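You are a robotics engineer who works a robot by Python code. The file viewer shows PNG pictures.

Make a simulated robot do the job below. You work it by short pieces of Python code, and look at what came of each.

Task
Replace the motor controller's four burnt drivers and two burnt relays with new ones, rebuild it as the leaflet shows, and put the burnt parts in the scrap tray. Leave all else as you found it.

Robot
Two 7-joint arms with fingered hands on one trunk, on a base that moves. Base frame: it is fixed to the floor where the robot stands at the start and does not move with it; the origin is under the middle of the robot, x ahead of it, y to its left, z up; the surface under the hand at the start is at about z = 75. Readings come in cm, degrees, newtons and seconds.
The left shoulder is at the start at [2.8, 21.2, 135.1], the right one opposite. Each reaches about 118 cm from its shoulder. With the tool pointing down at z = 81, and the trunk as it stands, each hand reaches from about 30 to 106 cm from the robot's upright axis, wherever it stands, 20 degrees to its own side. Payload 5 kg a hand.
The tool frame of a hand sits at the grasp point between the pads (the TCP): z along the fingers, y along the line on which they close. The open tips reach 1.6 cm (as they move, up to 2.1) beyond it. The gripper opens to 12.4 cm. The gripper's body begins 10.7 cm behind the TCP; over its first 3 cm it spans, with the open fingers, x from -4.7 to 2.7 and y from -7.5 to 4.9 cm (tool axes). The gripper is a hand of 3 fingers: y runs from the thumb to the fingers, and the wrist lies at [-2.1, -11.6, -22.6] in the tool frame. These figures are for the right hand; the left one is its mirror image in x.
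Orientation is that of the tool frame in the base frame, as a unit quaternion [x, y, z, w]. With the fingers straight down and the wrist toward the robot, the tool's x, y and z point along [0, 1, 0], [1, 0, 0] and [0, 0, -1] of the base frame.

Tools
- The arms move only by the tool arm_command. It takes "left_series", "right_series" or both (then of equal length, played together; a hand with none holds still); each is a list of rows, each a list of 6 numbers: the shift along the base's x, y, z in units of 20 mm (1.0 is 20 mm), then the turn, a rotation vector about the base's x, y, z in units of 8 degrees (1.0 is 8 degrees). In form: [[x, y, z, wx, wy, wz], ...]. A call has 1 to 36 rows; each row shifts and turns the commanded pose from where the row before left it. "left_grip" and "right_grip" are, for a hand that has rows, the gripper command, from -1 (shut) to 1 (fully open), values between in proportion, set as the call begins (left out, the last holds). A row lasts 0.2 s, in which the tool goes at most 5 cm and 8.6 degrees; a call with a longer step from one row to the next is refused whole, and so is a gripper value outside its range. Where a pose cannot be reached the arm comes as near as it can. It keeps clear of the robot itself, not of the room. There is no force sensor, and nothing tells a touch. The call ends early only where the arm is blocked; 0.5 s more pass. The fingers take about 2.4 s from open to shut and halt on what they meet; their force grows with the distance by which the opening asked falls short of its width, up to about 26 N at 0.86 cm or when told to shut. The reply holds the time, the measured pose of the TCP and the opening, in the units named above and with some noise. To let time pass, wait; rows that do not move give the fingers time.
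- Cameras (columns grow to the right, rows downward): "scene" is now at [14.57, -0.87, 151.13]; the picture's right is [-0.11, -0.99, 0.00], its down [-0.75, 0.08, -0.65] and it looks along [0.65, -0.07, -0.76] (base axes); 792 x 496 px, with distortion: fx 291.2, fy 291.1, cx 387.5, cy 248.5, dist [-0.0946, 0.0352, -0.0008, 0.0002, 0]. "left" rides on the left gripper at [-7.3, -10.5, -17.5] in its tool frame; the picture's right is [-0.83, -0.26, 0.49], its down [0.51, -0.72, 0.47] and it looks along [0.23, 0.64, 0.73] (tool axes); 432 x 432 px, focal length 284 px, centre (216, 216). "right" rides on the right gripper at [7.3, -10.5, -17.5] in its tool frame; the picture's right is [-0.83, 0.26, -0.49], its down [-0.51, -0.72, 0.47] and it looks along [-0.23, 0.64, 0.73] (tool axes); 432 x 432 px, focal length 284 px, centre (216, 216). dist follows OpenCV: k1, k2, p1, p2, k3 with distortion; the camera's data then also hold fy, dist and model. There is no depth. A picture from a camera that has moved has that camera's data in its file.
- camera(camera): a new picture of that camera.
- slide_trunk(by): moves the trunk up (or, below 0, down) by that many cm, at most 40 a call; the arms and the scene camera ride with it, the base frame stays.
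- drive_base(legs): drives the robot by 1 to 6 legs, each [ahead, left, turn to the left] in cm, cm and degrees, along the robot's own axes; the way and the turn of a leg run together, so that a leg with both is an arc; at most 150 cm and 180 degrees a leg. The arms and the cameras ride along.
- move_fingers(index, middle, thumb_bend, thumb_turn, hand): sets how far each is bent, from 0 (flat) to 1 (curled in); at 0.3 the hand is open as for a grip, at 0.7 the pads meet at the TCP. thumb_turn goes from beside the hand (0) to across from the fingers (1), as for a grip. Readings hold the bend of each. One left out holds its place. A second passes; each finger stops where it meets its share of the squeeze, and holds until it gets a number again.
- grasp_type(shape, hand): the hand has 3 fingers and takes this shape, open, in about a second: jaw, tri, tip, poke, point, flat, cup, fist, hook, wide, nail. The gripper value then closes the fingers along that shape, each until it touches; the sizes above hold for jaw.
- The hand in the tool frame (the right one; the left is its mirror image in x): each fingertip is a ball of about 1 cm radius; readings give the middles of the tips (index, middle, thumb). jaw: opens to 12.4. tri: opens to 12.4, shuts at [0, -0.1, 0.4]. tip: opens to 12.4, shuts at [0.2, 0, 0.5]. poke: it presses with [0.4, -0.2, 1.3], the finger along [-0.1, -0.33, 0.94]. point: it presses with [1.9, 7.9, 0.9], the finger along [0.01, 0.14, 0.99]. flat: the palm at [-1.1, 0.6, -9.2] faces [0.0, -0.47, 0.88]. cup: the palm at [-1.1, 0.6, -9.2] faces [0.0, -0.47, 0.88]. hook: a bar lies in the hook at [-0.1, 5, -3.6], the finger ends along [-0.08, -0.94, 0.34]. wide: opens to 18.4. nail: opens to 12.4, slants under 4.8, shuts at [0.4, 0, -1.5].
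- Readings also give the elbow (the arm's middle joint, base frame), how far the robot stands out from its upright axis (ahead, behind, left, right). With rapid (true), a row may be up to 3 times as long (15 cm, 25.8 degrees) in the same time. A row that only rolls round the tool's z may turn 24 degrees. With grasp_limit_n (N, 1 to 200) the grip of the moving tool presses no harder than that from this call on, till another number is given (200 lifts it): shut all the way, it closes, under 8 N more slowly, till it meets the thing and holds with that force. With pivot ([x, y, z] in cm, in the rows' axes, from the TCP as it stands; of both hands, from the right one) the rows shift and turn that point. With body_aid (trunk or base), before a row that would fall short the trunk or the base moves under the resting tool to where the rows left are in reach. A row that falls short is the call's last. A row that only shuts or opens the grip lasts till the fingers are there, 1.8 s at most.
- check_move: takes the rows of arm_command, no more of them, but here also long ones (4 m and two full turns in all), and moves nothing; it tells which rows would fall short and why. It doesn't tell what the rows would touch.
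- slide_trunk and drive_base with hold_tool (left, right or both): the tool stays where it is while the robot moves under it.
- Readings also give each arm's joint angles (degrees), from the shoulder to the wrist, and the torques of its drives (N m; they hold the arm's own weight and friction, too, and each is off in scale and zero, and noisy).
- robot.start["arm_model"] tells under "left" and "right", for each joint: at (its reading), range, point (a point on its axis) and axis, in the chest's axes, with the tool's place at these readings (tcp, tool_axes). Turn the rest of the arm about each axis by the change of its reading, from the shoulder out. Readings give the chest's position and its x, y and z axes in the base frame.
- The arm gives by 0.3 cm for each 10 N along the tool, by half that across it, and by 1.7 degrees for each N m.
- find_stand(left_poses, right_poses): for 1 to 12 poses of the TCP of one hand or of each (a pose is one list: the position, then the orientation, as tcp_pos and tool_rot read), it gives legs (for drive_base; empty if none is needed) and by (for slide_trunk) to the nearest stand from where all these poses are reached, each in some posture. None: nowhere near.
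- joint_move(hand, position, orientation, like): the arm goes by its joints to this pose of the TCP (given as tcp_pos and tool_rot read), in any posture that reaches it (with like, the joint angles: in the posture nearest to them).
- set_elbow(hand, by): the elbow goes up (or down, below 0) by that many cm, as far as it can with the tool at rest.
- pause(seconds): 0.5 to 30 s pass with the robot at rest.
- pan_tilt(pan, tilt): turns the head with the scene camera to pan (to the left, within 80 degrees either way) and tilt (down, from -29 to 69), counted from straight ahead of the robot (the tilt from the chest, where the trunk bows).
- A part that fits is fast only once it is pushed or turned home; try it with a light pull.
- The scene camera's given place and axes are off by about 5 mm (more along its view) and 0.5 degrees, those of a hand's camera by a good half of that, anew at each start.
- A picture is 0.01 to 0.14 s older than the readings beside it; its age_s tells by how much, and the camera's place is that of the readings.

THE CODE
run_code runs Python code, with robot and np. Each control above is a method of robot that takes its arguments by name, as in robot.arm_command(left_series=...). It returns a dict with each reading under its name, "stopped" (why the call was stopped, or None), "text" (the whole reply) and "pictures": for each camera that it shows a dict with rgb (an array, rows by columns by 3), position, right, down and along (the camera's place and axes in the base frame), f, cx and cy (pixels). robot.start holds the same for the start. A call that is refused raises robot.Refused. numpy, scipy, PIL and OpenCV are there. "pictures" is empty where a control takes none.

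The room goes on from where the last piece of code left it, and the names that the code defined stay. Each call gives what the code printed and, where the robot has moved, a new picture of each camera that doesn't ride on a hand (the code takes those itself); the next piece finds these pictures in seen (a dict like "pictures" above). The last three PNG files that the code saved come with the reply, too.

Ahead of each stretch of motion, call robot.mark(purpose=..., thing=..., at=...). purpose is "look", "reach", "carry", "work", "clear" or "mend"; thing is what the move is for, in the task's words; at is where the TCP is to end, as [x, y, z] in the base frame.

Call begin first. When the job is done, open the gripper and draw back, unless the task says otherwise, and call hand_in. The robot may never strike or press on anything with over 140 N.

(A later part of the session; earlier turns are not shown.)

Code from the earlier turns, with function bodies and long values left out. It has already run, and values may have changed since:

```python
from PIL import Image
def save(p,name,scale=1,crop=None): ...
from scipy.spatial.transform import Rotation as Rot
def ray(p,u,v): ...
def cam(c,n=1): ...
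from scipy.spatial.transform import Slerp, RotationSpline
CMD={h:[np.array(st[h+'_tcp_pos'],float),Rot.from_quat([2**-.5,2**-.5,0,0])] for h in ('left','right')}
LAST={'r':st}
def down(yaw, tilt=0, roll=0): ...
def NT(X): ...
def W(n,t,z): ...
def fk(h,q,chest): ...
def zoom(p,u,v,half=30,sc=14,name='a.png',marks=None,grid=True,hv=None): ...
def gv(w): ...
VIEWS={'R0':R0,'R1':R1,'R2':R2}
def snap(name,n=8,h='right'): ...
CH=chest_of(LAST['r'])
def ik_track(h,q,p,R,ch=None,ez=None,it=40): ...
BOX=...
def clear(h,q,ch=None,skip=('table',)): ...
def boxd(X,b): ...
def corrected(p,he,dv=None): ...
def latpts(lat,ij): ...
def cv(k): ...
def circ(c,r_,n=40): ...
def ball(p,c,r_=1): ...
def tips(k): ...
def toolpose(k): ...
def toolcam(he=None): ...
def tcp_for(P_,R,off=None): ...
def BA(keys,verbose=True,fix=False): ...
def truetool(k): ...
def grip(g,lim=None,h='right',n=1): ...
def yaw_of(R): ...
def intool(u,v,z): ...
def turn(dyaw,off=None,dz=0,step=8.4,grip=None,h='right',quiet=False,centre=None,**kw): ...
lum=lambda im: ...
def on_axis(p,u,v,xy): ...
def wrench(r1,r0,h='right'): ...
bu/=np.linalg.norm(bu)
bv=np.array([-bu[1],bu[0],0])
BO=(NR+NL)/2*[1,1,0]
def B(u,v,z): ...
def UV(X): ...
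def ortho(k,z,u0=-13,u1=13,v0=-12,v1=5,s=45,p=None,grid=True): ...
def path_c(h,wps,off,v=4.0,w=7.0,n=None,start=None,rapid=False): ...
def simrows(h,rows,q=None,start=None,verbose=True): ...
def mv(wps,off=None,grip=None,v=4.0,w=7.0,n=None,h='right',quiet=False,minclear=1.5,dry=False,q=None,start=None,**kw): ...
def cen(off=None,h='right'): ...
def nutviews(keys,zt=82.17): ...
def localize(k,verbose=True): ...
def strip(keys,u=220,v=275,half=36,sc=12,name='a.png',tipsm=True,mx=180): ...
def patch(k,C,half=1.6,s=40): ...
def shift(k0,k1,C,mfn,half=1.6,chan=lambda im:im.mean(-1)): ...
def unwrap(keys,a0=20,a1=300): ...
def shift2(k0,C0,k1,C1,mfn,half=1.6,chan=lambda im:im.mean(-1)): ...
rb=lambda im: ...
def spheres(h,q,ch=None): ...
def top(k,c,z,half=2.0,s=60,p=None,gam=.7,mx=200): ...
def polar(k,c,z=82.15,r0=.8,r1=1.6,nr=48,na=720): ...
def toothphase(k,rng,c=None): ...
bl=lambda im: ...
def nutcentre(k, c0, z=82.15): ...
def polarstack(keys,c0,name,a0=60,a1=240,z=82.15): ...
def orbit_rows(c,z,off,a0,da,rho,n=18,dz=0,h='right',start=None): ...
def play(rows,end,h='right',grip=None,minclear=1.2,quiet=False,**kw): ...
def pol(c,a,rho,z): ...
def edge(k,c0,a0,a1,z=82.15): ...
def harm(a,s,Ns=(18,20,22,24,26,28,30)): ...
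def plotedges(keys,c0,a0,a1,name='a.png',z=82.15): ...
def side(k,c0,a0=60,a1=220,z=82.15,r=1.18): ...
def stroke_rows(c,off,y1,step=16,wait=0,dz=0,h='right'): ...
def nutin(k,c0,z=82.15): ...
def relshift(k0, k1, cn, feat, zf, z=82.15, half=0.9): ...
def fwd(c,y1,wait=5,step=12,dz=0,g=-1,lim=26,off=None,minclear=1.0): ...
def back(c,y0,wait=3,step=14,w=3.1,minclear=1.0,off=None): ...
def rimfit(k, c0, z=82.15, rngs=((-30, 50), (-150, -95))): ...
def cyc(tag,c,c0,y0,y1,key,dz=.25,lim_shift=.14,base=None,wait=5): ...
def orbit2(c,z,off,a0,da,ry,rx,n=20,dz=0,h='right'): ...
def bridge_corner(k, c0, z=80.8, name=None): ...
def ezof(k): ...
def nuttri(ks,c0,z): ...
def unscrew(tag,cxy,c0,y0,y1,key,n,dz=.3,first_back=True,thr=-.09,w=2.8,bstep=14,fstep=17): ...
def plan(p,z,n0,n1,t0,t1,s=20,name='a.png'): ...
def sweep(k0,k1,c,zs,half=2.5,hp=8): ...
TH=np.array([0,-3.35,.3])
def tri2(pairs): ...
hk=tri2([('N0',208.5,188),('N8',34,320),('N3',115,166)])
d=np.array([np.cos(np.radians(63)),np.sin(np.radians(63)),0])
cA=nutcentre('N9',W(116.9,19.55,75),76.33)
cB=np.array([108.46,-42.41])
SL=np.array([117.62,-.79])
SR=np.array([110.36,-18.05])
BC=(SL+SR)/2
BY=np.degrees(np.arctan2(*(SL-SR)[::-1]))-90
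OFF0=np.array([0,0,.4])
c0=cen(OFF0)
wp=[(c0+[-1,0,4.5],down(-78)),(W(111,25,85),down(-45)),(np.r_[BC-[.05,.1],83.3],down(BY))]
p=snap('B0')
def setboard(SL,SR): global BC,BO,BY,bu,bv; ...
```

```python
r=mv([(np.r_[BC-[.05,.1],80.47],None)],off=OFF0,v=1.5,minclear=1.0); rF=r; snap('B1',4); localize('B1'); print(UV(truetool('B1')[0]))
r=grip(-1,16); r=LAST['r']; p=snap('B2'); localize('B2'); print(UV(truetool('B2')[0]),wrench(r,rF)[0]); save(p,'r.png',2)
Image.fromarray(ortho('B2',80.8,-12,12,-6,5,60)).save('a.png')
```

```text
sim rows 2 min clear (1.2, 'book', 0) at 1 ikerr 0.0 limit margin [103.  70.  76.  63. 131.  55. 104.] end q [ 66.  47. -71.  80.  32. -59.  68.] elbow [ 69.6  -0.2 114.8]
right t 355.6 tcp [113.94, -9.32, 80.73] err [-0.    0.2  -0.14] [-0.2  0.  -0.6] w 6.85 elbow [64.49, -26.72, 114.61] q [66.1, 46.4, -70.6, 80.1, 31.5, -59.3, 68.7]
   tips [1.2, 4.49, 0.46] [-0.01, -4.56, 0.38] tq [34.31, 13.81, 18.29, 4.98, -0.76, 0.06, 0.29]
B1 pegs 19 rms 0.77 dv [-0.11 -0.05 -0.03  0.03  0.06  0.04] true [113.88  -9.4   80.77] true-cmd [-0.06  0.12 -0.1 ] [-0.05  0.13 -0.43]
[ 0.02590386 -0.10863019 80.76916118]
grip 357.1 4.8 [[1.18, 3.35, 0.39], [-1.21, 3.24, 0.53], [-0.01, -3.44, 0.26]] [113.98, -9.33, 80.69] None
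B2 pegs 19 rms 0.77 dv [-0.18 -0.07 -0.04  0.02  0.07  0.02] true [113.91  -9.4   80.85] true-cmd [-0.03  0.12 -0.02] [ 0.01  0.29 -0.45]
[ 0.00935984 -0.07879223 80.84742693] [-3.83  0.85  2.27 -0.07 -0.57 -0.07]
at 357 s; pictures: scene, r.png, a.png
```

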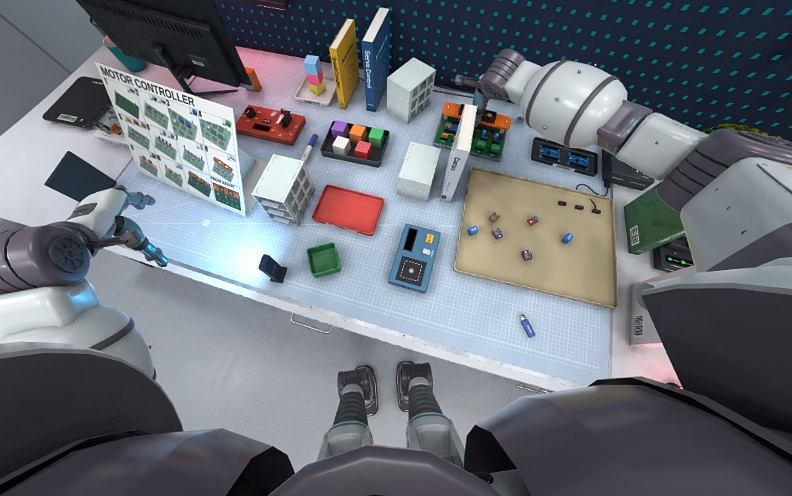

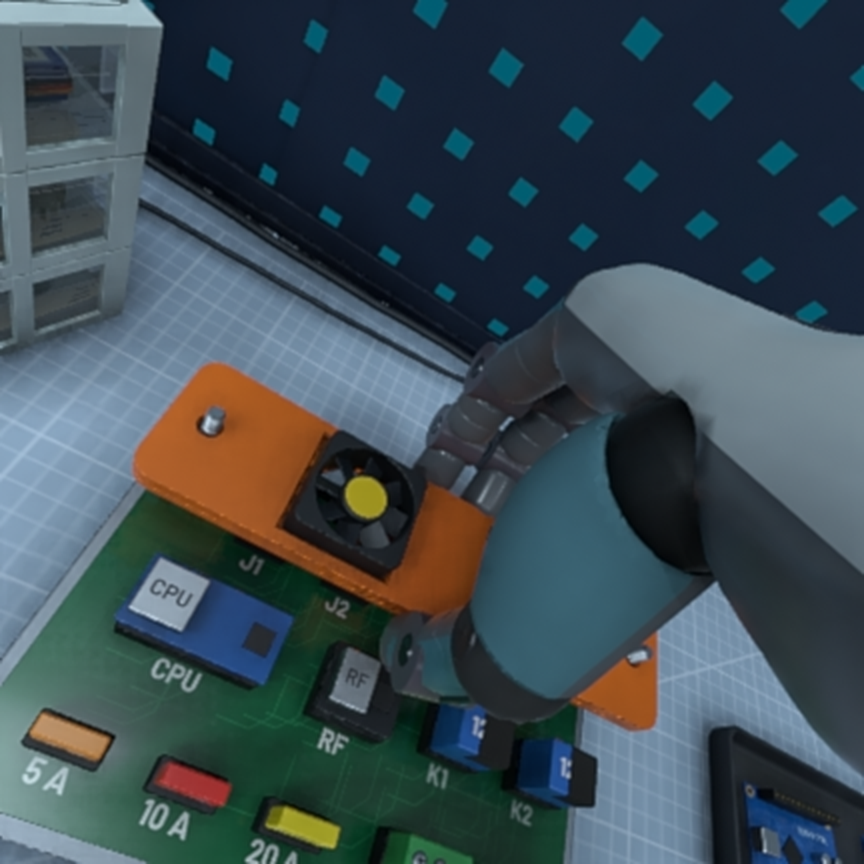

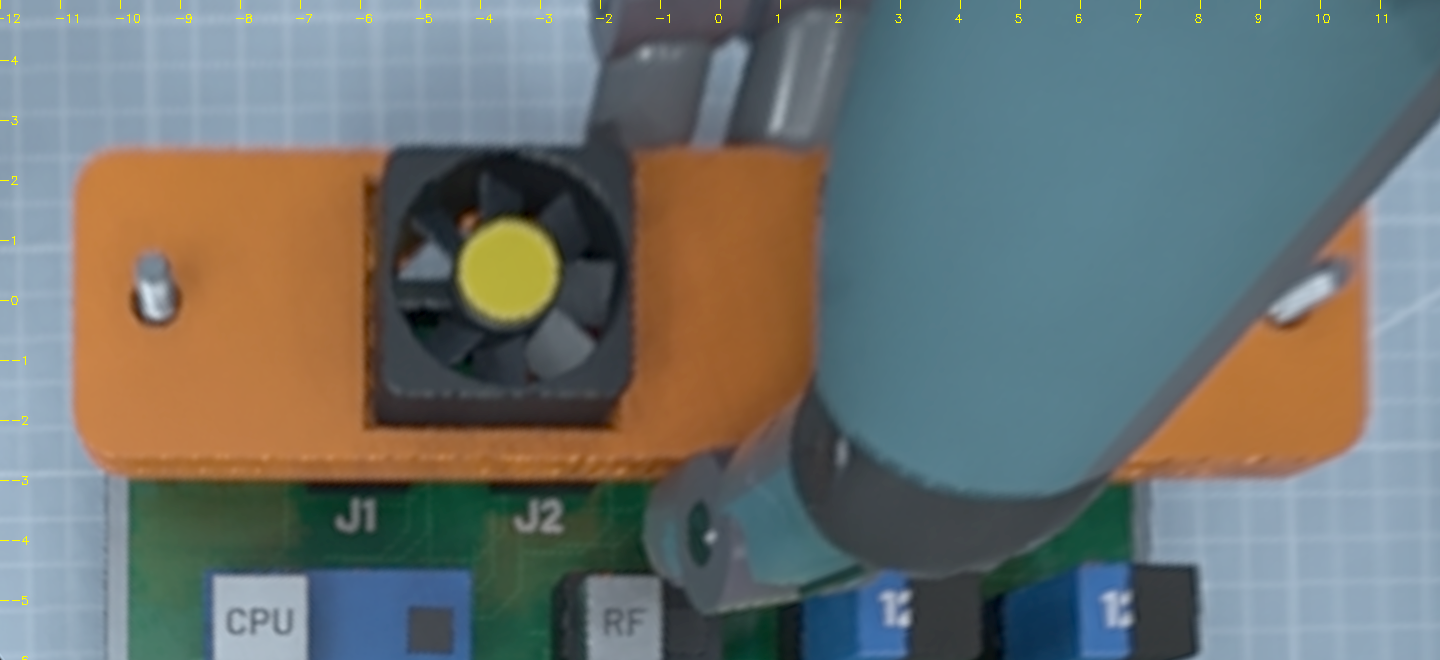

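```python
robot.mark(purpose='carry',thing='orange bridge',at=tcp_for(np.r_[(cA+cB)/2,76.6],down(BY),OFF0).round(1).tolist())
r=mv([(cen(OFF0)+[0,0,.7],None)],off=OFF0,v=.4,minclear=1.0); p=snap('B3',4); localize('B3'); print(UV(truetool('B3')[0]),wrench(r,rF)[0])
Image.fromarray(ortho('B3',81.4,-12,12,-6,5,60)).save('a.png')
```

```text
sim rows 2 min clear (1.5, 'book', 0) at 0 ikerr 0.0 limit margin [104.  70.  76.  64. 132.  56. 104.] end q [ 66.  47. -71.  80.  32. -59.  68.] elbow [ 69.6  -0.3 114.9]
right t 357.9 tcp [114.02, -9.38, 81.6] err [0.08 0.14 0.03] [-0.1  0.2 -0.6] w 4.76 elbow [64.34, -26.57, 114.87] q [66.5, 46.6, -70.3, 80.5, 32.0, -59.9, 68.3]
   tips [1.18, 3.35, 0.39] [-0.01, -3.44, 0.26] tq [33.97, 14.37, 18.89, 5.91, -0.79, 0.18, 0.39]
B3 pegs 19 rms 0.79 dv [-0.09 -0.06 -0.13  0.04  0.11  0.05] true [113.93  -9.41  81.56] true-cmd [-0.01  0.11 -0.01] [ 0.01  0.28 -0.43]
[ 0.01933007 -0.05940377 81.55887881] [-4.28 -0.15  1.79  0.15 -0.93  0.1 ]
at 358 s; pictures: scene, a.png
```

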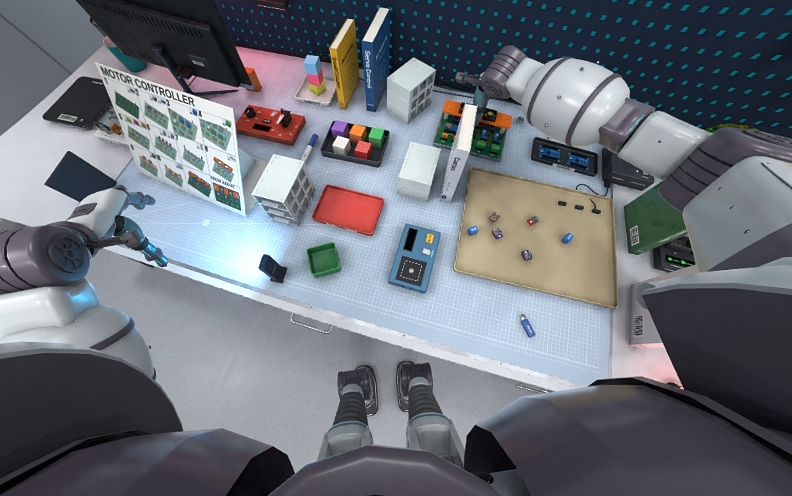

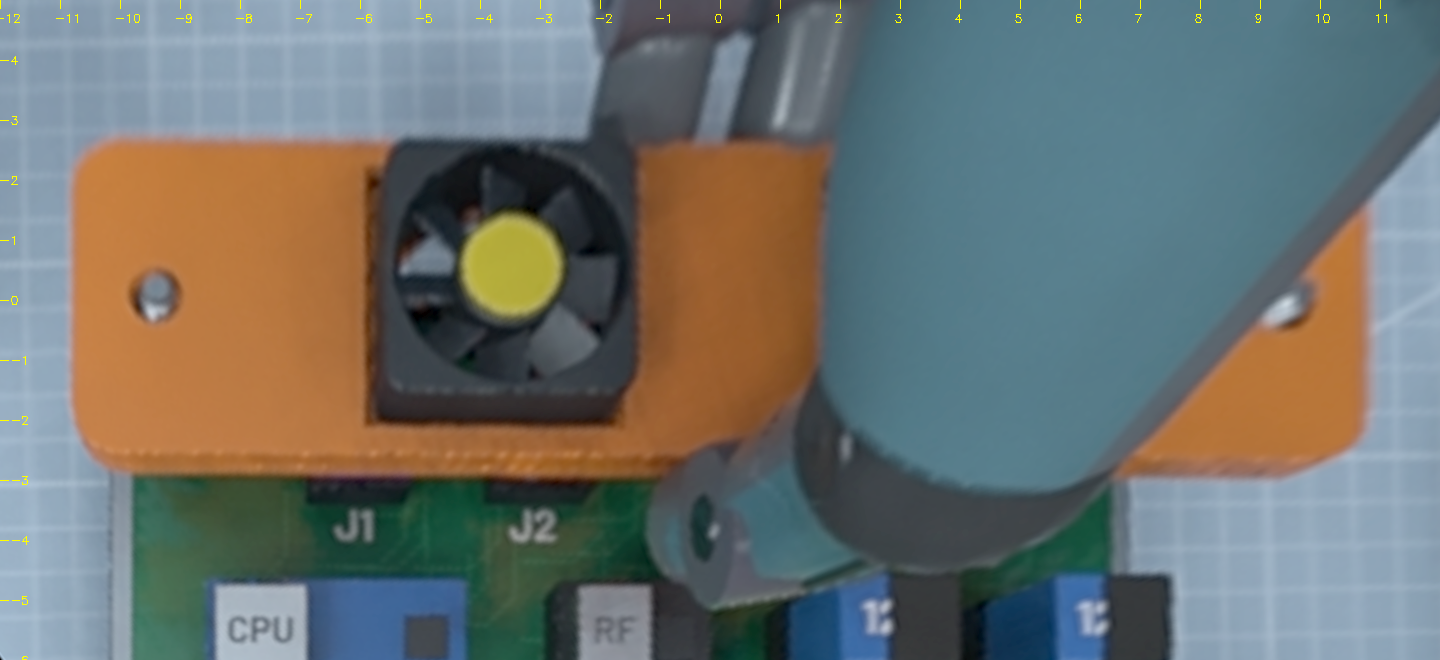

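```python
NC=(cA+cB)/2; NY=np.degrees(np.arctan2(*(cA-cB)[::-1]))-90; print(NC,NY)
c0=cen(OFF0); tgt=np.r_[NC-[0,.12],76.6]
wp=[(c0+[0,0,1.6],None),(c0+[0,0,2.6]+np.array([.3,-.3,0]),None),(W(115.5,14,83.0),down(NY+.4)),(np.r_[tgt[:2],80.2],down(NY+.4)),(np.r_[tgt[:2],77.7],down(NY+.4))]
r=mv(wp,off=OFF0,v=[.9,1.5,3.2,2.2,1.4],minclear=1.0); rF=r; p=snap('B4'); localize('B4'); save(p,'r.png',2)
pt,Rt=truetool('B4'); print(NT(pt),yaw_of(Rt),pt[:2]-NC)
```

```text
[112.030192   -34.35278753] -23.898376652321446
sim rows 15 min clear (2.0, 'book', 0) at 0 ikerr 0.01 limit margin [102.  70.  77.  60. 114.  54. 104.] end q [ 64.  55. -69.  62.  50. -39.  45.] elbow [ 67.   -6.7 117.2]
right t 361.4 tcp [112.07, -34.31, 78.14] err [0.04 0.16 0.04] [-0.1  0.1 -0.2] w 4.75 elbow [59.6, -31.58, 117.44] q [64.7, 55.4, -70.1, 61.9, 49.5, -38.9, 45.8]
   tips [1.18, 3.35, 0.39] [-0.01, -3.44, 0.26] tq [31.19, 22.01, 17.06, 2.06, -0.29, 0.7, 0.36]
B4 pegs 13 rms 0.14 dv [-0.    0.06 -0.02 -0.01  0.05  0.01] true [112.02 -34.32  78.09] true-cmd [-0.01  0.16 -0.01] [ 0.01  0.19 -0.26]
[116.7  10.8  78.1] -23.760006922245395 [-0.01091407  0.03723988]
at 361 s; pictures: scene, r.png
```

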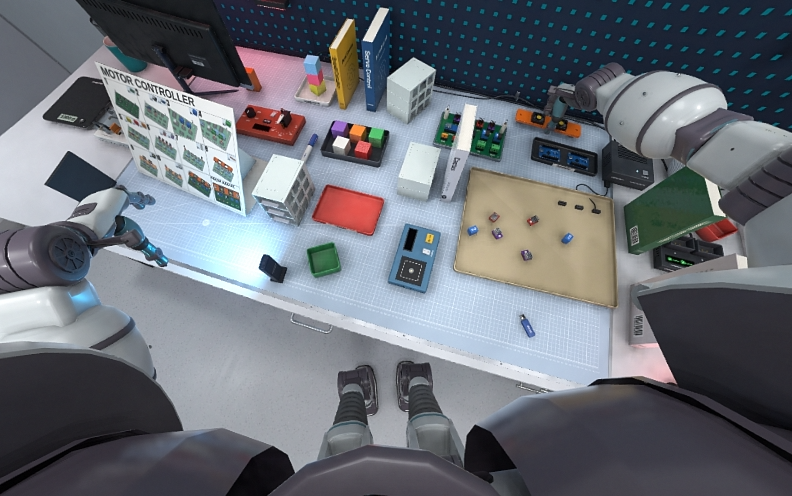

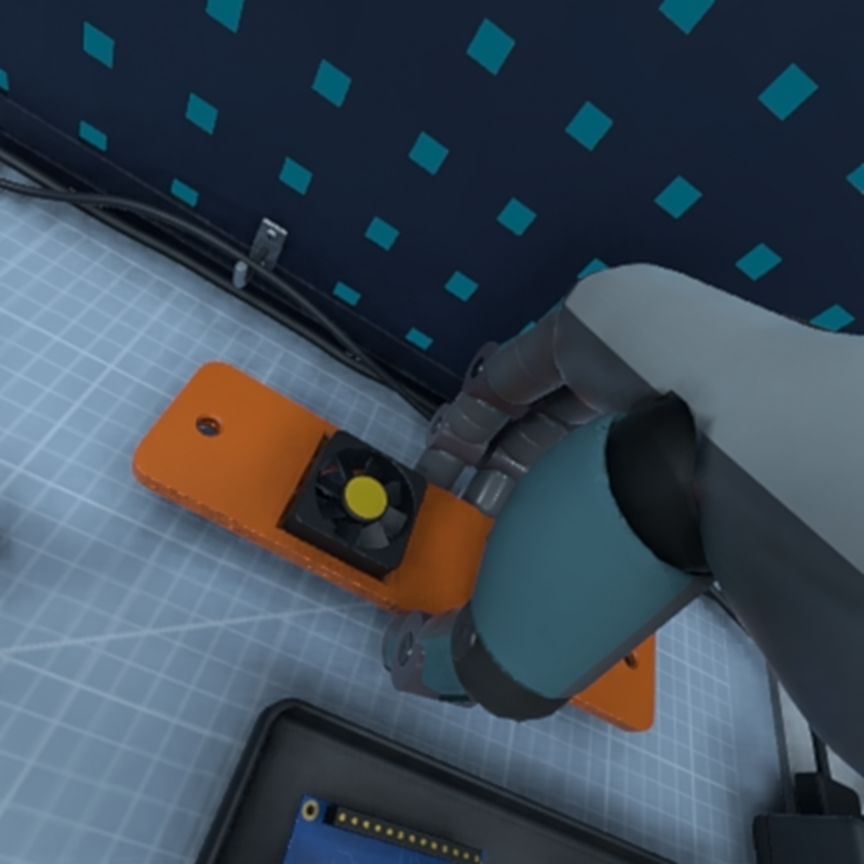

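```python
r=mv([(np.r_[tgt[:2],76.55],None)],off=OFF0,v=.45,minclear=1.0); p=snap('B5'); localize('B5'); print(wrench(r,rF)[0])
pt,Rt=truetool('B5'); print(pt)
Image.fromarray(np.hstack([zoom(VIEWS[k],150,240,100,4,None,grid=False) for k in ('B4','B5')])).save('a.png')
```

```text
sim rows 4 min clear (2.4, 'wall', 21) at 0 ikerr 0.01 limit margin [105.  78.  77.  58. 114.  77. 127.] end q [ 64.  55. -70.  60.  50. -37.  45.] elbow [ 67.1  -6.2 116.8]
right t 362.4 tcp [111.95, -34.33, 77.08] err [-0.08  0.14  0.13] [-0.   0.3 -0.3] w 4.76 elbow [59.81, -31.35, 116.96] q [64.1, 54.7, -70.0, 60.6, 49.3, -38.1, 45.6]
   tips [1.18, 3.35, 0.39] [-0.01, -3.44, 0.26] tq [27.76, 20.75, 15.17, 1.82, -0.03, 0.41, 0.27]
B5 pegs 10 rms 0.09 dv [-0.07 -0.09 -0.14 -0.05  0.14 -0.07] true [111.97 -34.26  77.17] true-cmd [-0.06  0.22  0.22] [ 0.02  0.21 -0.32]
[-0.06 -0.14 -4.4   0.22 -0.01  0.19]
[111.97277575 -34.25513225  77.17355708]
zoom origin 50 140 scale 4
zoom origin 50 140 scale 4
at 362 s; pictures: scene, a.png
```

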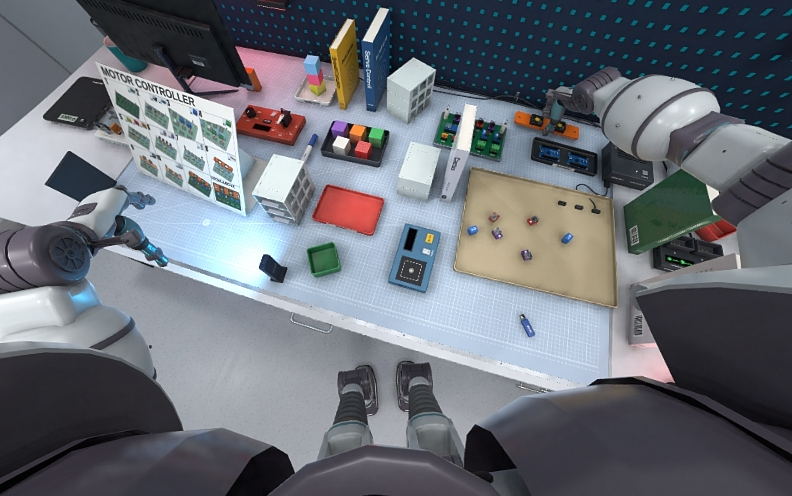

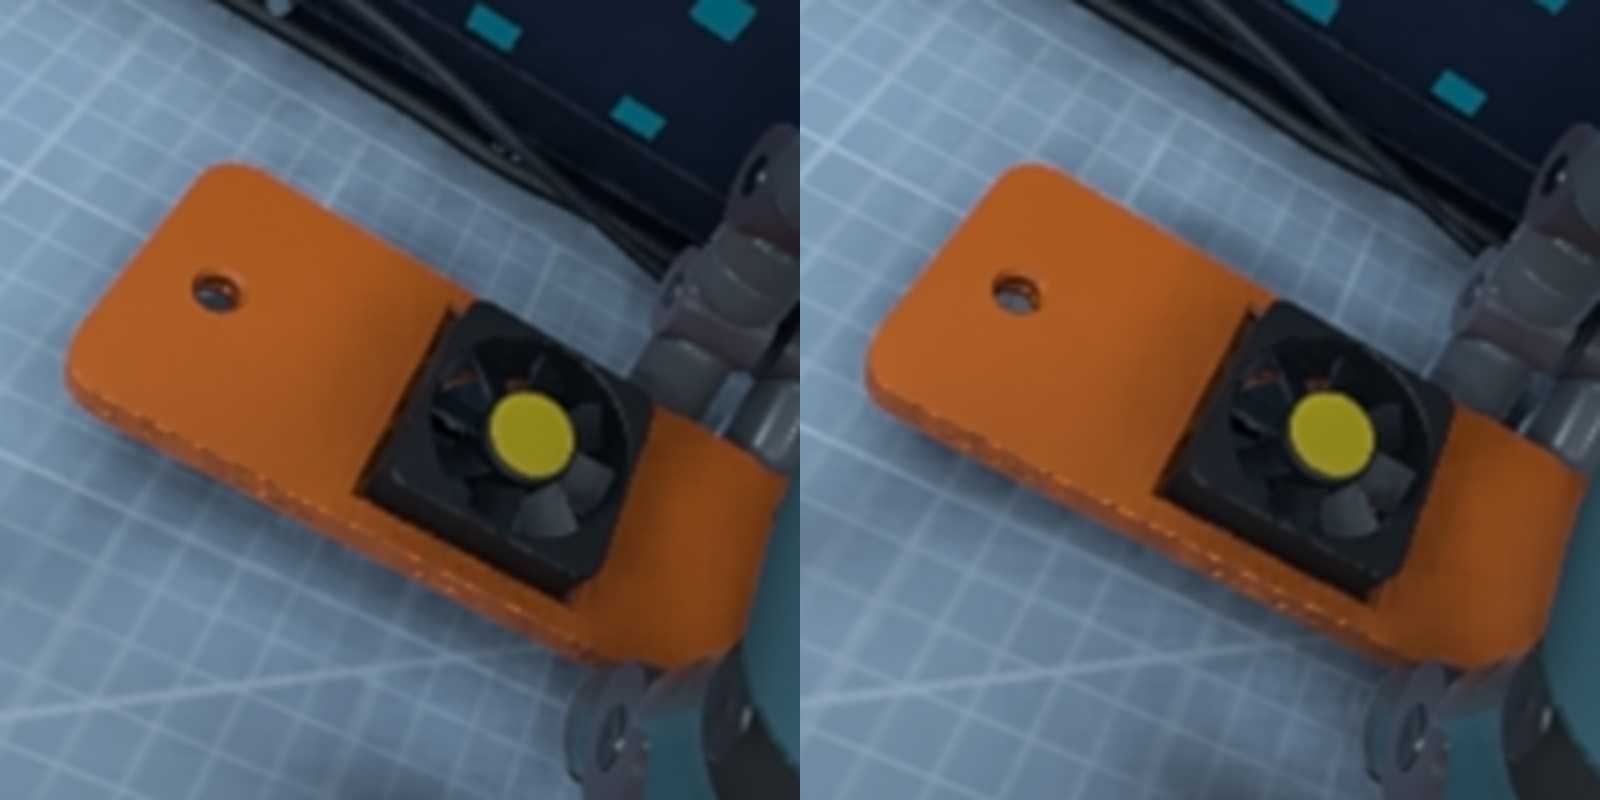

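```python
BRIDGE_POSE=(CMD['right'][0].copy(),CMD['right'][1])
robot.mark(purpose='clear',thing='orange bridge',at=(CMD['right'][0]+[0,0,3.5]).round(1).tolist())
r=grip(gv(7.0)); snap('B6'); localize('B6')
r=mv([(cen(OFF0)+[0,0,3.5],None)],off=OFF0,v=1.2,minclear=1.0); p=snap('B7'); localize('B7'); save(p,'r.png',2)
Image.fromarray(np.hstack([zoom(VIEWS[k],150,240,100,4,None,grid=False) for k in ('B5','B6')])).save('a.png')
S=cam('scene',12); VIEWS['S3']=S; zoom(S,470,133,45,16,'b.png',hv=35)
```

```text
grip 363.7 6.68 [[1.15, 4.46, 0.53], [-1.19, 4.41, 0.59], [-0.03, -4.56, 0.41]] [112.11, -34.23, 76.87] None
B6 pegs 10 rms 0.13 dv [-0.04 -0.   -0.05 -0.02  0.08 -0.02] true [111.99 -34.26  76.9 ] true-cmd [-0.04  0.21 -0.05] [-0.    0.21 -0.27]
sim rows 5 min clear (2.4, 'wall', 21) at 0 ikerr 0.01 limit margin [104.  78.  77.  59. 114.  75. 127.] end q [ 66.  57. -70.  64.  50. -40.  45.] elbow [ 66.9  -7.6 118.4]
right t 365.0 tcp [112.1, -34.32, 80.37] err [ 0.07  0.15 -0.08] [-0.2  0.3 -0.2] w 6.68 elbow [59.2, -32.33, 118.06] q [65.2, 56.8, -68.9, 64.4, 49.5, -41.1, 45.5]
   tips [1.15, 4.46, 0.53] [-0.03, -4.56, 0.41] tq [30.47, 21.62, 16.83, 1.69, -0.22, 0.44, 0.38]
B7 pegs 15 rms 0.12 dv [-0.05  0.01 -0.02  0.05 -0.01 -0.05] true [112.04 -34.28  80.41] true-cmd [ 0.01  0.19 -0.04] [-0.02  0.16 -0.31]
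zoom origin 50 140 scale 4
zoom origin 50 140 scale 4
zoom origin 425 98 scale 16
at 365 s; pictures: scene, r.png, a.png, b.png
```

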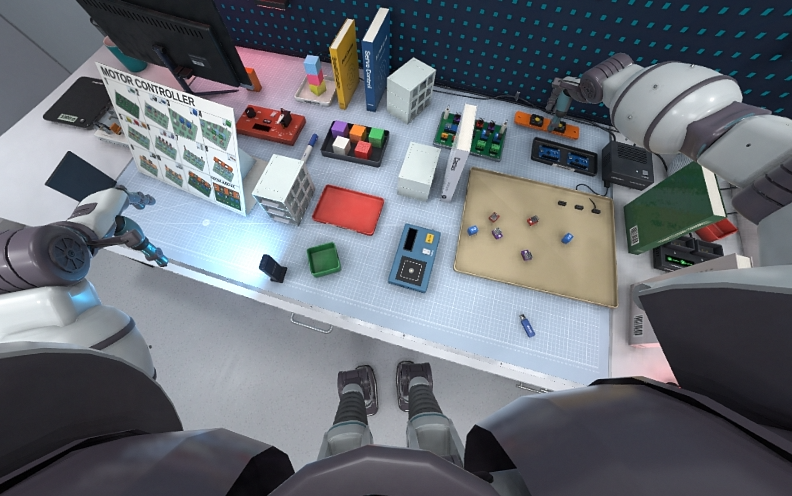

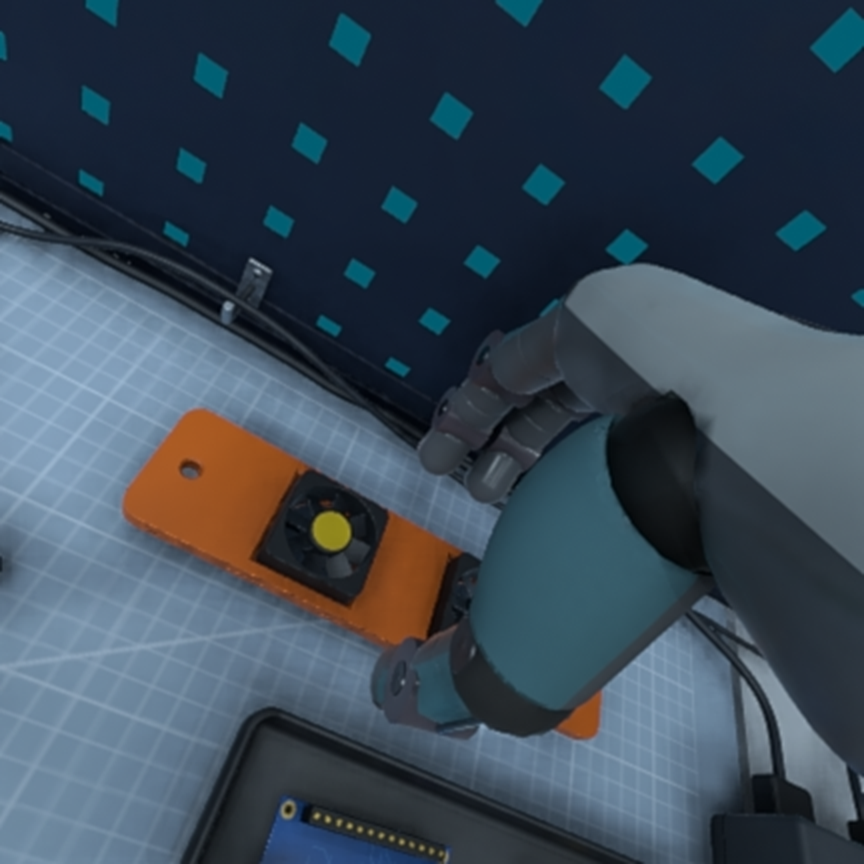

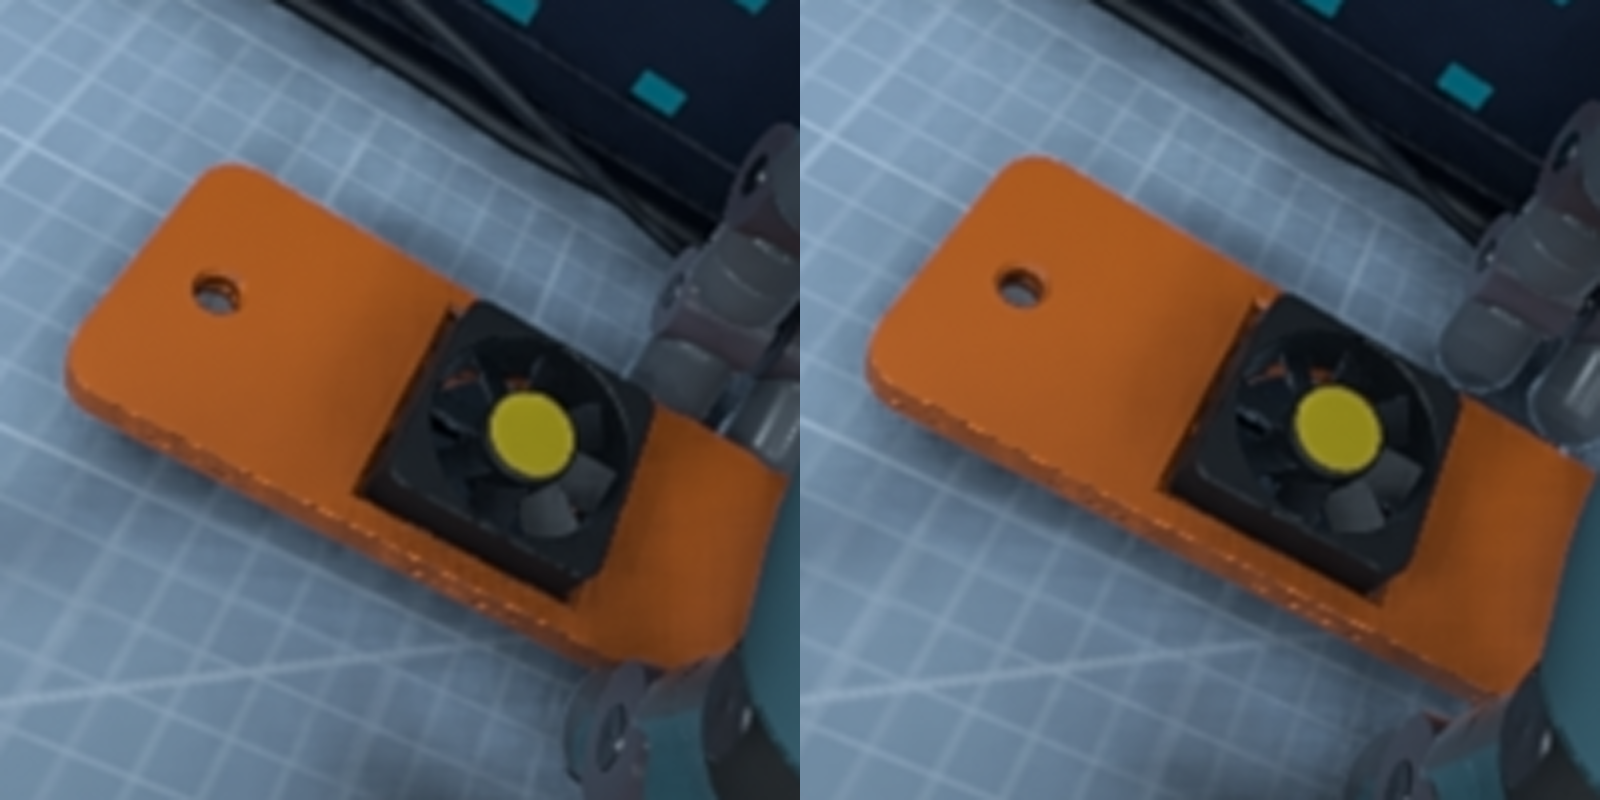

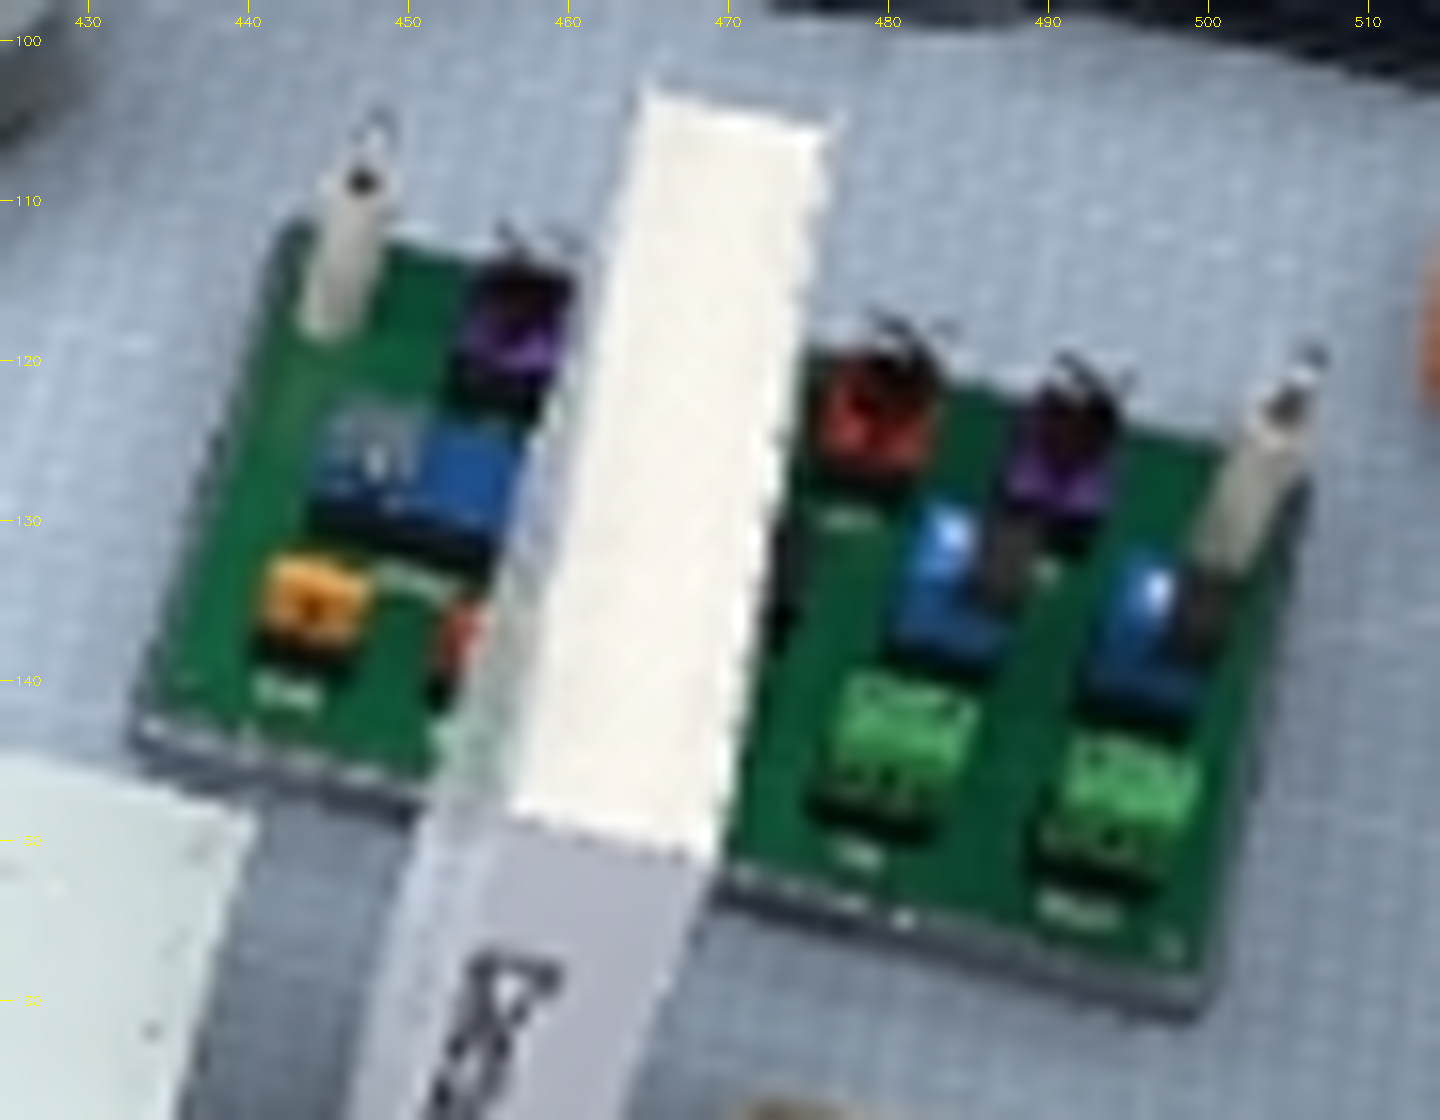

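```python
def reachtest(P,R,off,q0=None,steps=8):
    q=np.array(LAST['r']['right_joint angles'],float) if q0 is None else q0
    p0,R0=CMD['right']; p1=tcp_for(P,R,off); sl=Slerp([0,1],Rot.concatenate([R0,R]))
    for a in np.linspace(0,1,steps+1)[1:]: q,e=ik_track('right',q,p0+(p1-p0)*a+[0,0,8*np.sin(np.pi*a)],sl(a))
    return q,e
for nm,u,v,z in [('J1',-6,0,77.6),('J2',-2,0,77.6),('J3',2,0,77.6),('J4',6,0,77.6),('K1',4.6,-4.5,78.2),('K2',8.7,-4.5,78.2)]:
    for roll in (0,-10,-20,-30,10):
        R=down(BY,0,roll); q,e=reachtest(B(u,v,z),R,np.array([0,0,.45])); X,r_=spheres('right',q); dd=boxd(X,BOX['book'])-r_
        print(nm,roll,round(e,2),clear('right',q),'wrist',NT(fk('right',q,CH)[2][5]),'elbow',NT(fk('right',q,CH)[2][3]),dd[:7].round(1),dd[14:17].round(1))
```

```text
J1 0 0.0 (-1.4, 'book', 0) wrist [ 97.5  38.5 100.6] elbow [ 70.6   5.3 112.5] [-1.4  0.9  3.2  0.2  2.3  3.9  6.5] [7.1 5.1 4.9]
J1 -10 0.0 (-0.3, 'book', 3) wrist [ 97.5  42.5 100.6] elbow [ 71.8   8.6 112.9] [ 0.1  1.5  3.5 -0.3  0.4  1.4  3.7] [9.7 7.7 5.2]
J1 -20 0.0 (-1.0, 'cab2', 14) wrist [97.6 46.5 99.9] elbow [ 72.6  12.3 113.1] [ 3.4  3.9  5.1 -0.3 -0.3 -0.4  1.1] [12.2 10.5  6.3]
J1 -30 0.0 (-1.3, 'book', 5) wrist [97.6 50.3 98.6] elbow [ 73.1  16.3 113.1] [ 6.9  7.1  7.7  1.8 -0.5 -1.3 -0.5] [14.3 13.2  8. ]
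J1 10 0.0 (-1.5, 'book', 0) wrist [97.5 34.5 99.9] elbow [ 69.3   2.6 112. ] [-1.5  0.8  3.3  2.4  4.9  6.7  9.3] [4.7 3.5 4.9]
J2 0 0.0 (-1.3, 'book', 0) wrist [ 97.5  34.5 100.6] elbow [ 69.8   2.2 113.1] [-1.3  1.1  3.6  2.9  5.4  7.2  9.8] [4.3 3.4 4.9]
J2 -10 0.0 (-1.4, 'book', 0) wrist [ 97.5  38.5 100.6] elbow [ 71.1   5.3 113.3] [-1.4  0.9  3.3  0.3  2.4  4.1  6.7] [6.3 4.8 4.9]
J2 -20 0.0 (-0.8, 'book', 3) wrist [97.5 42.5 99.9] elbow [ 72.1   8.8 113.4] [-0.1  1.3  3.2 -0.8 -0.   1.1  3.5] [8.6 7.1 5. ]
J2 -30 0.0 (-1.3, 'book', 3) wrist [97.6 46.3 98.6] elbow [ 72.8  12.6 113.3] [ 3.1  3.6  4.7 -1.3 -1.3 -1.2  0.5] [10.6  9.6  5.8]
J2 10 0.0 (1.1, 'book', 0) wrist [97.4 30.5 99.9] elbow [ 68.4  -0.3 112.7] [ 1.1  3.2  5.5  5.9  8.4 10.2 12.7] [3.  3.4 5.7]
J3 0 0.0 (1.3, 'book', 0) wrist [ 97.4  30.5 100.6] elbow [ 68.8  -0.7 113.8] [ 1.3  3.4  5.7  6.3  8.8 10.6 13.1] [3.  3.4 6.2]
J3 -10 0.0 (-1.3, 'book', 0) wrist [ 97.5  34.5 100.6] elbow [ 70.2   2.2 113.9] [-1.3  1.1  3.6  2.9  5.5  7.3  9.9] [3.7 3.4 5.1]
J3 -20 0.0 (-1.5, 'book', 0) wrist [97.5 38.5 99.9] elbow [ 71.4   5.5 113.8] [-1.5  0.6  2.9 -0.2  2.1  3.9  6.5] [5.4 4.4 4.9]
J3 -30 0.0 (-1.8, 'book', 3) wrist [97.5 42.3 98.6] elbow [ 72.3   9.1 113.6] [-0.3  0.9  2.7 -1.8 -1.   0.5  3. ] [7.1 6.3 4.9]
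J3 10 0.0 (3.0, 'book', 14) wrist [97.4 26.5 99.9] elbow [ 67.4  -3.  113.6] [ 4.7  6.5  8.6  9.6 12.  13.6 16.1] [3.  4.2 7.9]
J4 0 0.0 (3.0, 'book', 14) wrist [ 97.4  26.5 100.6] elbow [ 67.8  -3.3 114.7] [ 4.9  6.7  8.7  9.9 12.4 14.  16.5] [3.  4.4 8.6]
J4 -10 0.0 (1.4, 'book', 0) wrist [ 97.4  30.5 100.6] elbow [ 69.3  -0.7 114.6] [ 1.4  3.4  5.6  6.3  8.9 10.7 13.3] [3.  3.4 6.6]
J4 -20 0.0 (-1.3, 'book', 0) wrist [97.5 34.5 99.9] elbow [ 70.6   2.4 114.4] [-1.3  0.9  3.3  2.6  5.3  7.1  9.8] [3.2 3.4 5.3]
J4 -30 0.0 (-1.4, 'book', 0) wrist [97.5 38.3 98.6] elbow [ 71.6   5.8 114.1] [-1.4  0.3  2.4 -1.   1.5  3.4  6.2] [4.3 3.9 4.9]
J4 10 0.0 (3.9, 'book', 14) wrist [97.4 22.5 99.9] elbow [ 66.4  -5.5 114.6] [ 8.5 10.2 12.2 13.3 15.6 17.1 19.4] [ 3.9  6.8 10.9]
K1 0 0.0 (-1.5, 'book', 14) wrist [ 92.9  27.9 101.2] elbow [ 66.8  -5.1 114.8] [ 3.4  4.6  6.   9.1 11.9 13.8 16.5] [-1.5  0.2  4.7]
K1 -10 0.0 (-1.4, 'book', 14) wrist [ 92.9  32.  101.2] elbow [ 68.3  -2.4 114.6] [-0.3  1.   2.7  5.6  8.4 10.4 13.3] [-1.4 -1.1  2.2]
K1 -20 0.0 (-3.5, 'book', 0) wrist [ 93.   35.9 100.5] elbow [ 69.8   0.8 114.3] [-3.5 -1.8  0.2  2.1  4.8  6.9  9.8] [ 0.7 -0.8  0.6]
K1 -30 0.0 (-4.2, 'book', 0) wrist [93.  39.7 99.2] elbow [ 71.    4.2 113.9] [-4.2 -3.2 -0.9 -1.3  1.2  3.2  6.1] [2.9 1.7 0.4]
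K1 10 0.0 (-0.3, 'book', 14) wrist [ 92.9  24.  100.5] elbow [ 65.1  -7.5 114.8] [ 7.1  8.2  9.6 12.5 15.1 16.9 19.5] [-0.3  3.7  7.4]
K2 0 0.0 (0.5, 'book', 14) wrist [ 92.9  23.8 101.2] elbow [ 65.5  -7.8 115.9] [ 7.4  8.5  9.8 12.9 15.5 17.3 19.9] [0.5 4.1 8.4]
K2 -10 0.0 (-1.5, 'book', 14) wrist [ 92.9  27.9 101.2] elbow [ 67.1  -5.2 115.6] [ 3.6  4.7  6.   9.2 12.  13.9 16.7] [-1.5  0.7  5.6]
K2 -20 0.0 (-1.5, 'book', 14) wrist [ 92.9  31.8 100.5] elbow [ 68.7  -2.3 115.1] [-0.3  0.8  2.3  5.5  8.3 10.4 13.2] [-1.5 -1.1  3.1]
K2 -30 0.0 (-4.0, 'book', 0) wrist [93.  35.6 99.2] elbow [ 70.    1.  114.5] [-4.  -3.1 -0.8  1.6  4.5  6.6  9.5] [-0.9 -1.1  1.1]
K2 10 0.0 (3.6, 'book', 14) wrist [ 92.8  19.9 100.5] elbow [ 63.9  -9.8 116.1] [11.2 12.3 13.6 16.3 18.7 20.4 22.9] [ 3.6  7.7 11.2]
at 365 s; pictures: none, as the robot has not moved
```

```python
for nm,u,v,z,rolls in [('J1',-6,0,77.6,(20,25,30,35)),('J2',-2,0,77.6,(15,20,25,30)),('J3',2,0,77.6,(10,15,20,25)),('J4',6,0,77.6,(10,15,20)),('K1',4.6,-4.5,78.2,(15,20,25,30)),('K2',8.7,-4.5,78.2,(10,15,20,25))]:
    for roll in rolls:
        R=down(BY,0,roll); q,e=reachtest(B(u,v,z),R,np.array([0.2,0,.45])); X,r_=spheres('right',q); dd=boxd(X,BOX['book'])-r_
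        print(nm,roll,round(e,2),clear('right',q),q.round(),'wrist',NT(fk('right',q,CH)[2][5]),dd[:5].round(1),dd[14:17].round(1))
```

```text
J1 20 0.0 (0.9, 'book', 0) [ 60.  45. -65.  76.  36. -40.  73.] wrist [97.4 30.6 98.4] [0.9 3.  5.2 5.4 7.9] [3.1 3.4 5.4]
J1 25 0.0 (2.4, 'book', 0) [ 58.  46. -64.  75.  39. -35.  72.] wrist [97.4 28.8 97.5] [2.4 4.4 6.6 6.9 9.2] [3.  3.4 5.9]
J1 30 0.0 (3.0, 'book', 14) [ 57.  46. -63.  74.  42. -30.  71.] wrist [97.4 27.1 96.4] [ 3.9  5.9  8.   8.4 10.5] [3.  3.9 6.5]
J1 35 0.0 (3.0, 'book', 14) [ 55.  46. -62.  73.  47. -24.  69.] wrist [97.4 25.5 95.1] [ 5.3  7.3  9.5  9.9 11.8] [3.  4.7 7.2]
J2 15 0.0 (2.9, 'book', 0) [ 61.  47. -67.  77.  36. -43.  71.] wrist [97.4 28.4 99.2] [ 2.9  4.8  6.9  7.7 10.1] [3.  3.5 6.5]
J2 20 0.0 (3.0, 'book', 14) [ 59.  48. -65.  77.  38. -38.  71.] wrist [97.4 26.6 98.4] [ 4.5  6.4  8.4  9.2 11.5] [3.  4.1 7.3]
J2 25 0.0 (3.0, 'book', 14) [ 57.  49. -64.  76.  42. -33.  70.] wrist [97.4 24.8 97.5] [ 6.1  8.  10.  10.7 12.9] [3.  5.1 8.2]
J2 30 0.0 (3.4, 'book', 14) [ 56.  49. -63.  75.  46. -28.  68.] wrist [97.4 23.1 96.4] [ 7.6  9.6 11.7 12.2 14.2] [3.4 6.3 9.1]
J3 10 0.0 (3.0, 'book', 14) [ 61.  50. -68.  78.  35. -46.  69.] wrist [97.4 26.3 99.8] [ 4.9  6.7  8.8  9.8 12.2] [3.  4.3 8. ]
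J3 15 0.0 (3.1, 'book', 14) [ 60.  51. -66.  78.  38. -41.  69.] wrist [97.4 24.4 99.2] [ 6.6  8.4 10.4 11.4 13.7] [3.1 5.4 9.1]
J3 20 0.0 (3.7, 'book', 14) [ 58.  52. -65.  77.  41. -36.  69.] wrist [97.4 22.6 98.4] [ 8.3 10.1 12.1 13.  15.2] [ 3.7  6.7 10.1]
J3 25 0.0 (4.7, 'book', 14) [ 56.  52. -64.  77.  45. -30.  67.] wrist [97.3 20.8 97.5] [ 9.9 11.8 13.8 14.5 16.5] [ 4.7  8.1 11.2]
J4 10 0.0 (4.0, 'book', 14) [ 60.  53. -68.  79.  37. -43.  67.] wrist [97.4 22.3 99.8] [ 8.7 10.4 12.3 13.5 15.8] [ 4.  7. 11.]
J4 15 0.0 (5.1, 'book', 14) [ 59.  54. -66.  78.  41. -38.  67.] wrist [97.3 20.4 99.2] [10.5 12.2 14.1 15.2 17.3] [ 5.1  8.5 12.2]
J4 20 0.0 (6.3, 'book', 14) [ 57.  55. -65.  78.  44. -33.  66.] wrist [97.3 18.6 98.4] [12.2 13.9 15.9 16.7 18.8] [ 6.3 10.1 13.4]
K1 15 0.0 (1.4, 'book', 14) [ 56.  57. -66.  87.  35. -42.  75.] wrist [92.8 21.9 99.8] [ 9.1 10.2 11.5 14.3 16.8] [1.4 5.6 8.9]
K1 20 0.0 (3.1, 'book', 14) [ 54.  58. -65.  86.  37. -36.  75.] wrist [92.8 20.  99. ] [10.9 12.  13.3 15.9 18.2] [ 3.1  7.4 10.2]
K1 25 0.0 (4.7, 'book', 14) [ 53.  58. -64.  86.  40. -31.  75.] wrist [92.8 18.2 98.1] [12.5 13.8 15.1 17.4 19.6] [ 4.7  9.2 11.5]
K1 30 0.0 (6.4, 'book', 14) [ 51.  59. -62.  84.  43. -25.  73.] wrist [92.8 16.6 97. ] [14.1 15.4 16.9 18.8 20.9] [ 6.4 10.9 12.7]
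K2 10 0.0 (3.8, 'book', 14) [ 57.  59. -68.  88.  35. -44.  73.] wrist [ 92.8  19.7 100.4] [11.3 12.5 13.8 16.5 18.9] [ 3.8  7.9 11.4]
K2 15 0.0 (5.5, 'book', 14) [ 55.  60. -66.  87.  37. -39.  73.] wrist [92.8 17.8 99.8] [13.1 14.3 15.6 18.1 20.4] [ 5.5  9.7 12.8]
K2 20 0.0 (7.1, 'book', 14) [ 53.  61. -65.  86.  40. -33.  73.] wrist [92.8 15.9 99. ] [14.9 16.1 17.4 19.7 21.9] [ 7.1 11.5 14.2]
K2 25 0.0 (7.6, 'btray', 18) [ 52.  61. -64.  85.  44. -28.  72.] wrist [92.8 14.1 98.1] [16.5 17.9 19.3 21.2 23.2] [ 8.8 13.3 15.5]
at 365 s; pictures: none, as the robot has not moved
```

```python
OFFP=np.array([.2,0,.45])
robot.mark(purpose='reach',thing='burnt relay K2',at=tcp_for(B(8.7,-4.5,78.3),down(BY,0,15),OFFP).round(1).tolist())
c0=cen(OFFP)
wp=[(c0+[-.3,.3,3],None),(B(13,-2,86),down(BY,0,10)),(B(8.7,-4.5,85.5),down(BY,0,15))]
r=mv(wp,off=OFFP,minclear=1.0)
r=robot.grasp_type(shape='tip',hand='right'); LAST['r']=r; print(r['right_fingertips'],r['right_grip_width'])
p=snap('D0',12); localize('D0'); save(p,'r.png',2)
Image.fromarray(ortho('D0',77.6,-12,12,-11,4,60)).save('a.png')
```

```text
sim rows 7 min clear (2.6, 'wall', 21) at 0 ikerr 0.0 limit margin [104.  81.  78.  50. 113.  69. 101.] end q [ 59.  64. -65.  94.  42. -44.  71.] elbow [ 63.1 -12.7 119.5]
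right t 366.9 tcp [106.38, -15.71, 85.81] err [ 0.03  0.27 -0.07] [ 0.1  0.2 -0.5] w 6.68 elbow [53.71, -35.62, 119.29] q [59.1, 63.8, -65.3, 93.7, 41.3, -44.7, 71.9]
   tips [1.15, 4.46, 0.53] [-0.03, -4.56, 0.41] tq [25.74, 22.64, 19.77, 3.62, -0.48, 0.48, 0.25]
[[0.04, 7.03, 0.33], [-1.21, -0.37, -5.43], [-0.1, -7.11, 0.31]] 11.78
D0 pegs 40 rms 0.66 dv [-0.04 -0.04  0.06  0.1  -0.03  0.14] true [106.35 -15.98  85.79] true-cmd [ 0.  -0.  -0.1] [ 0.23  0.31 -0.32]
at 368 s; pictures: scene, r.png, a.png
```

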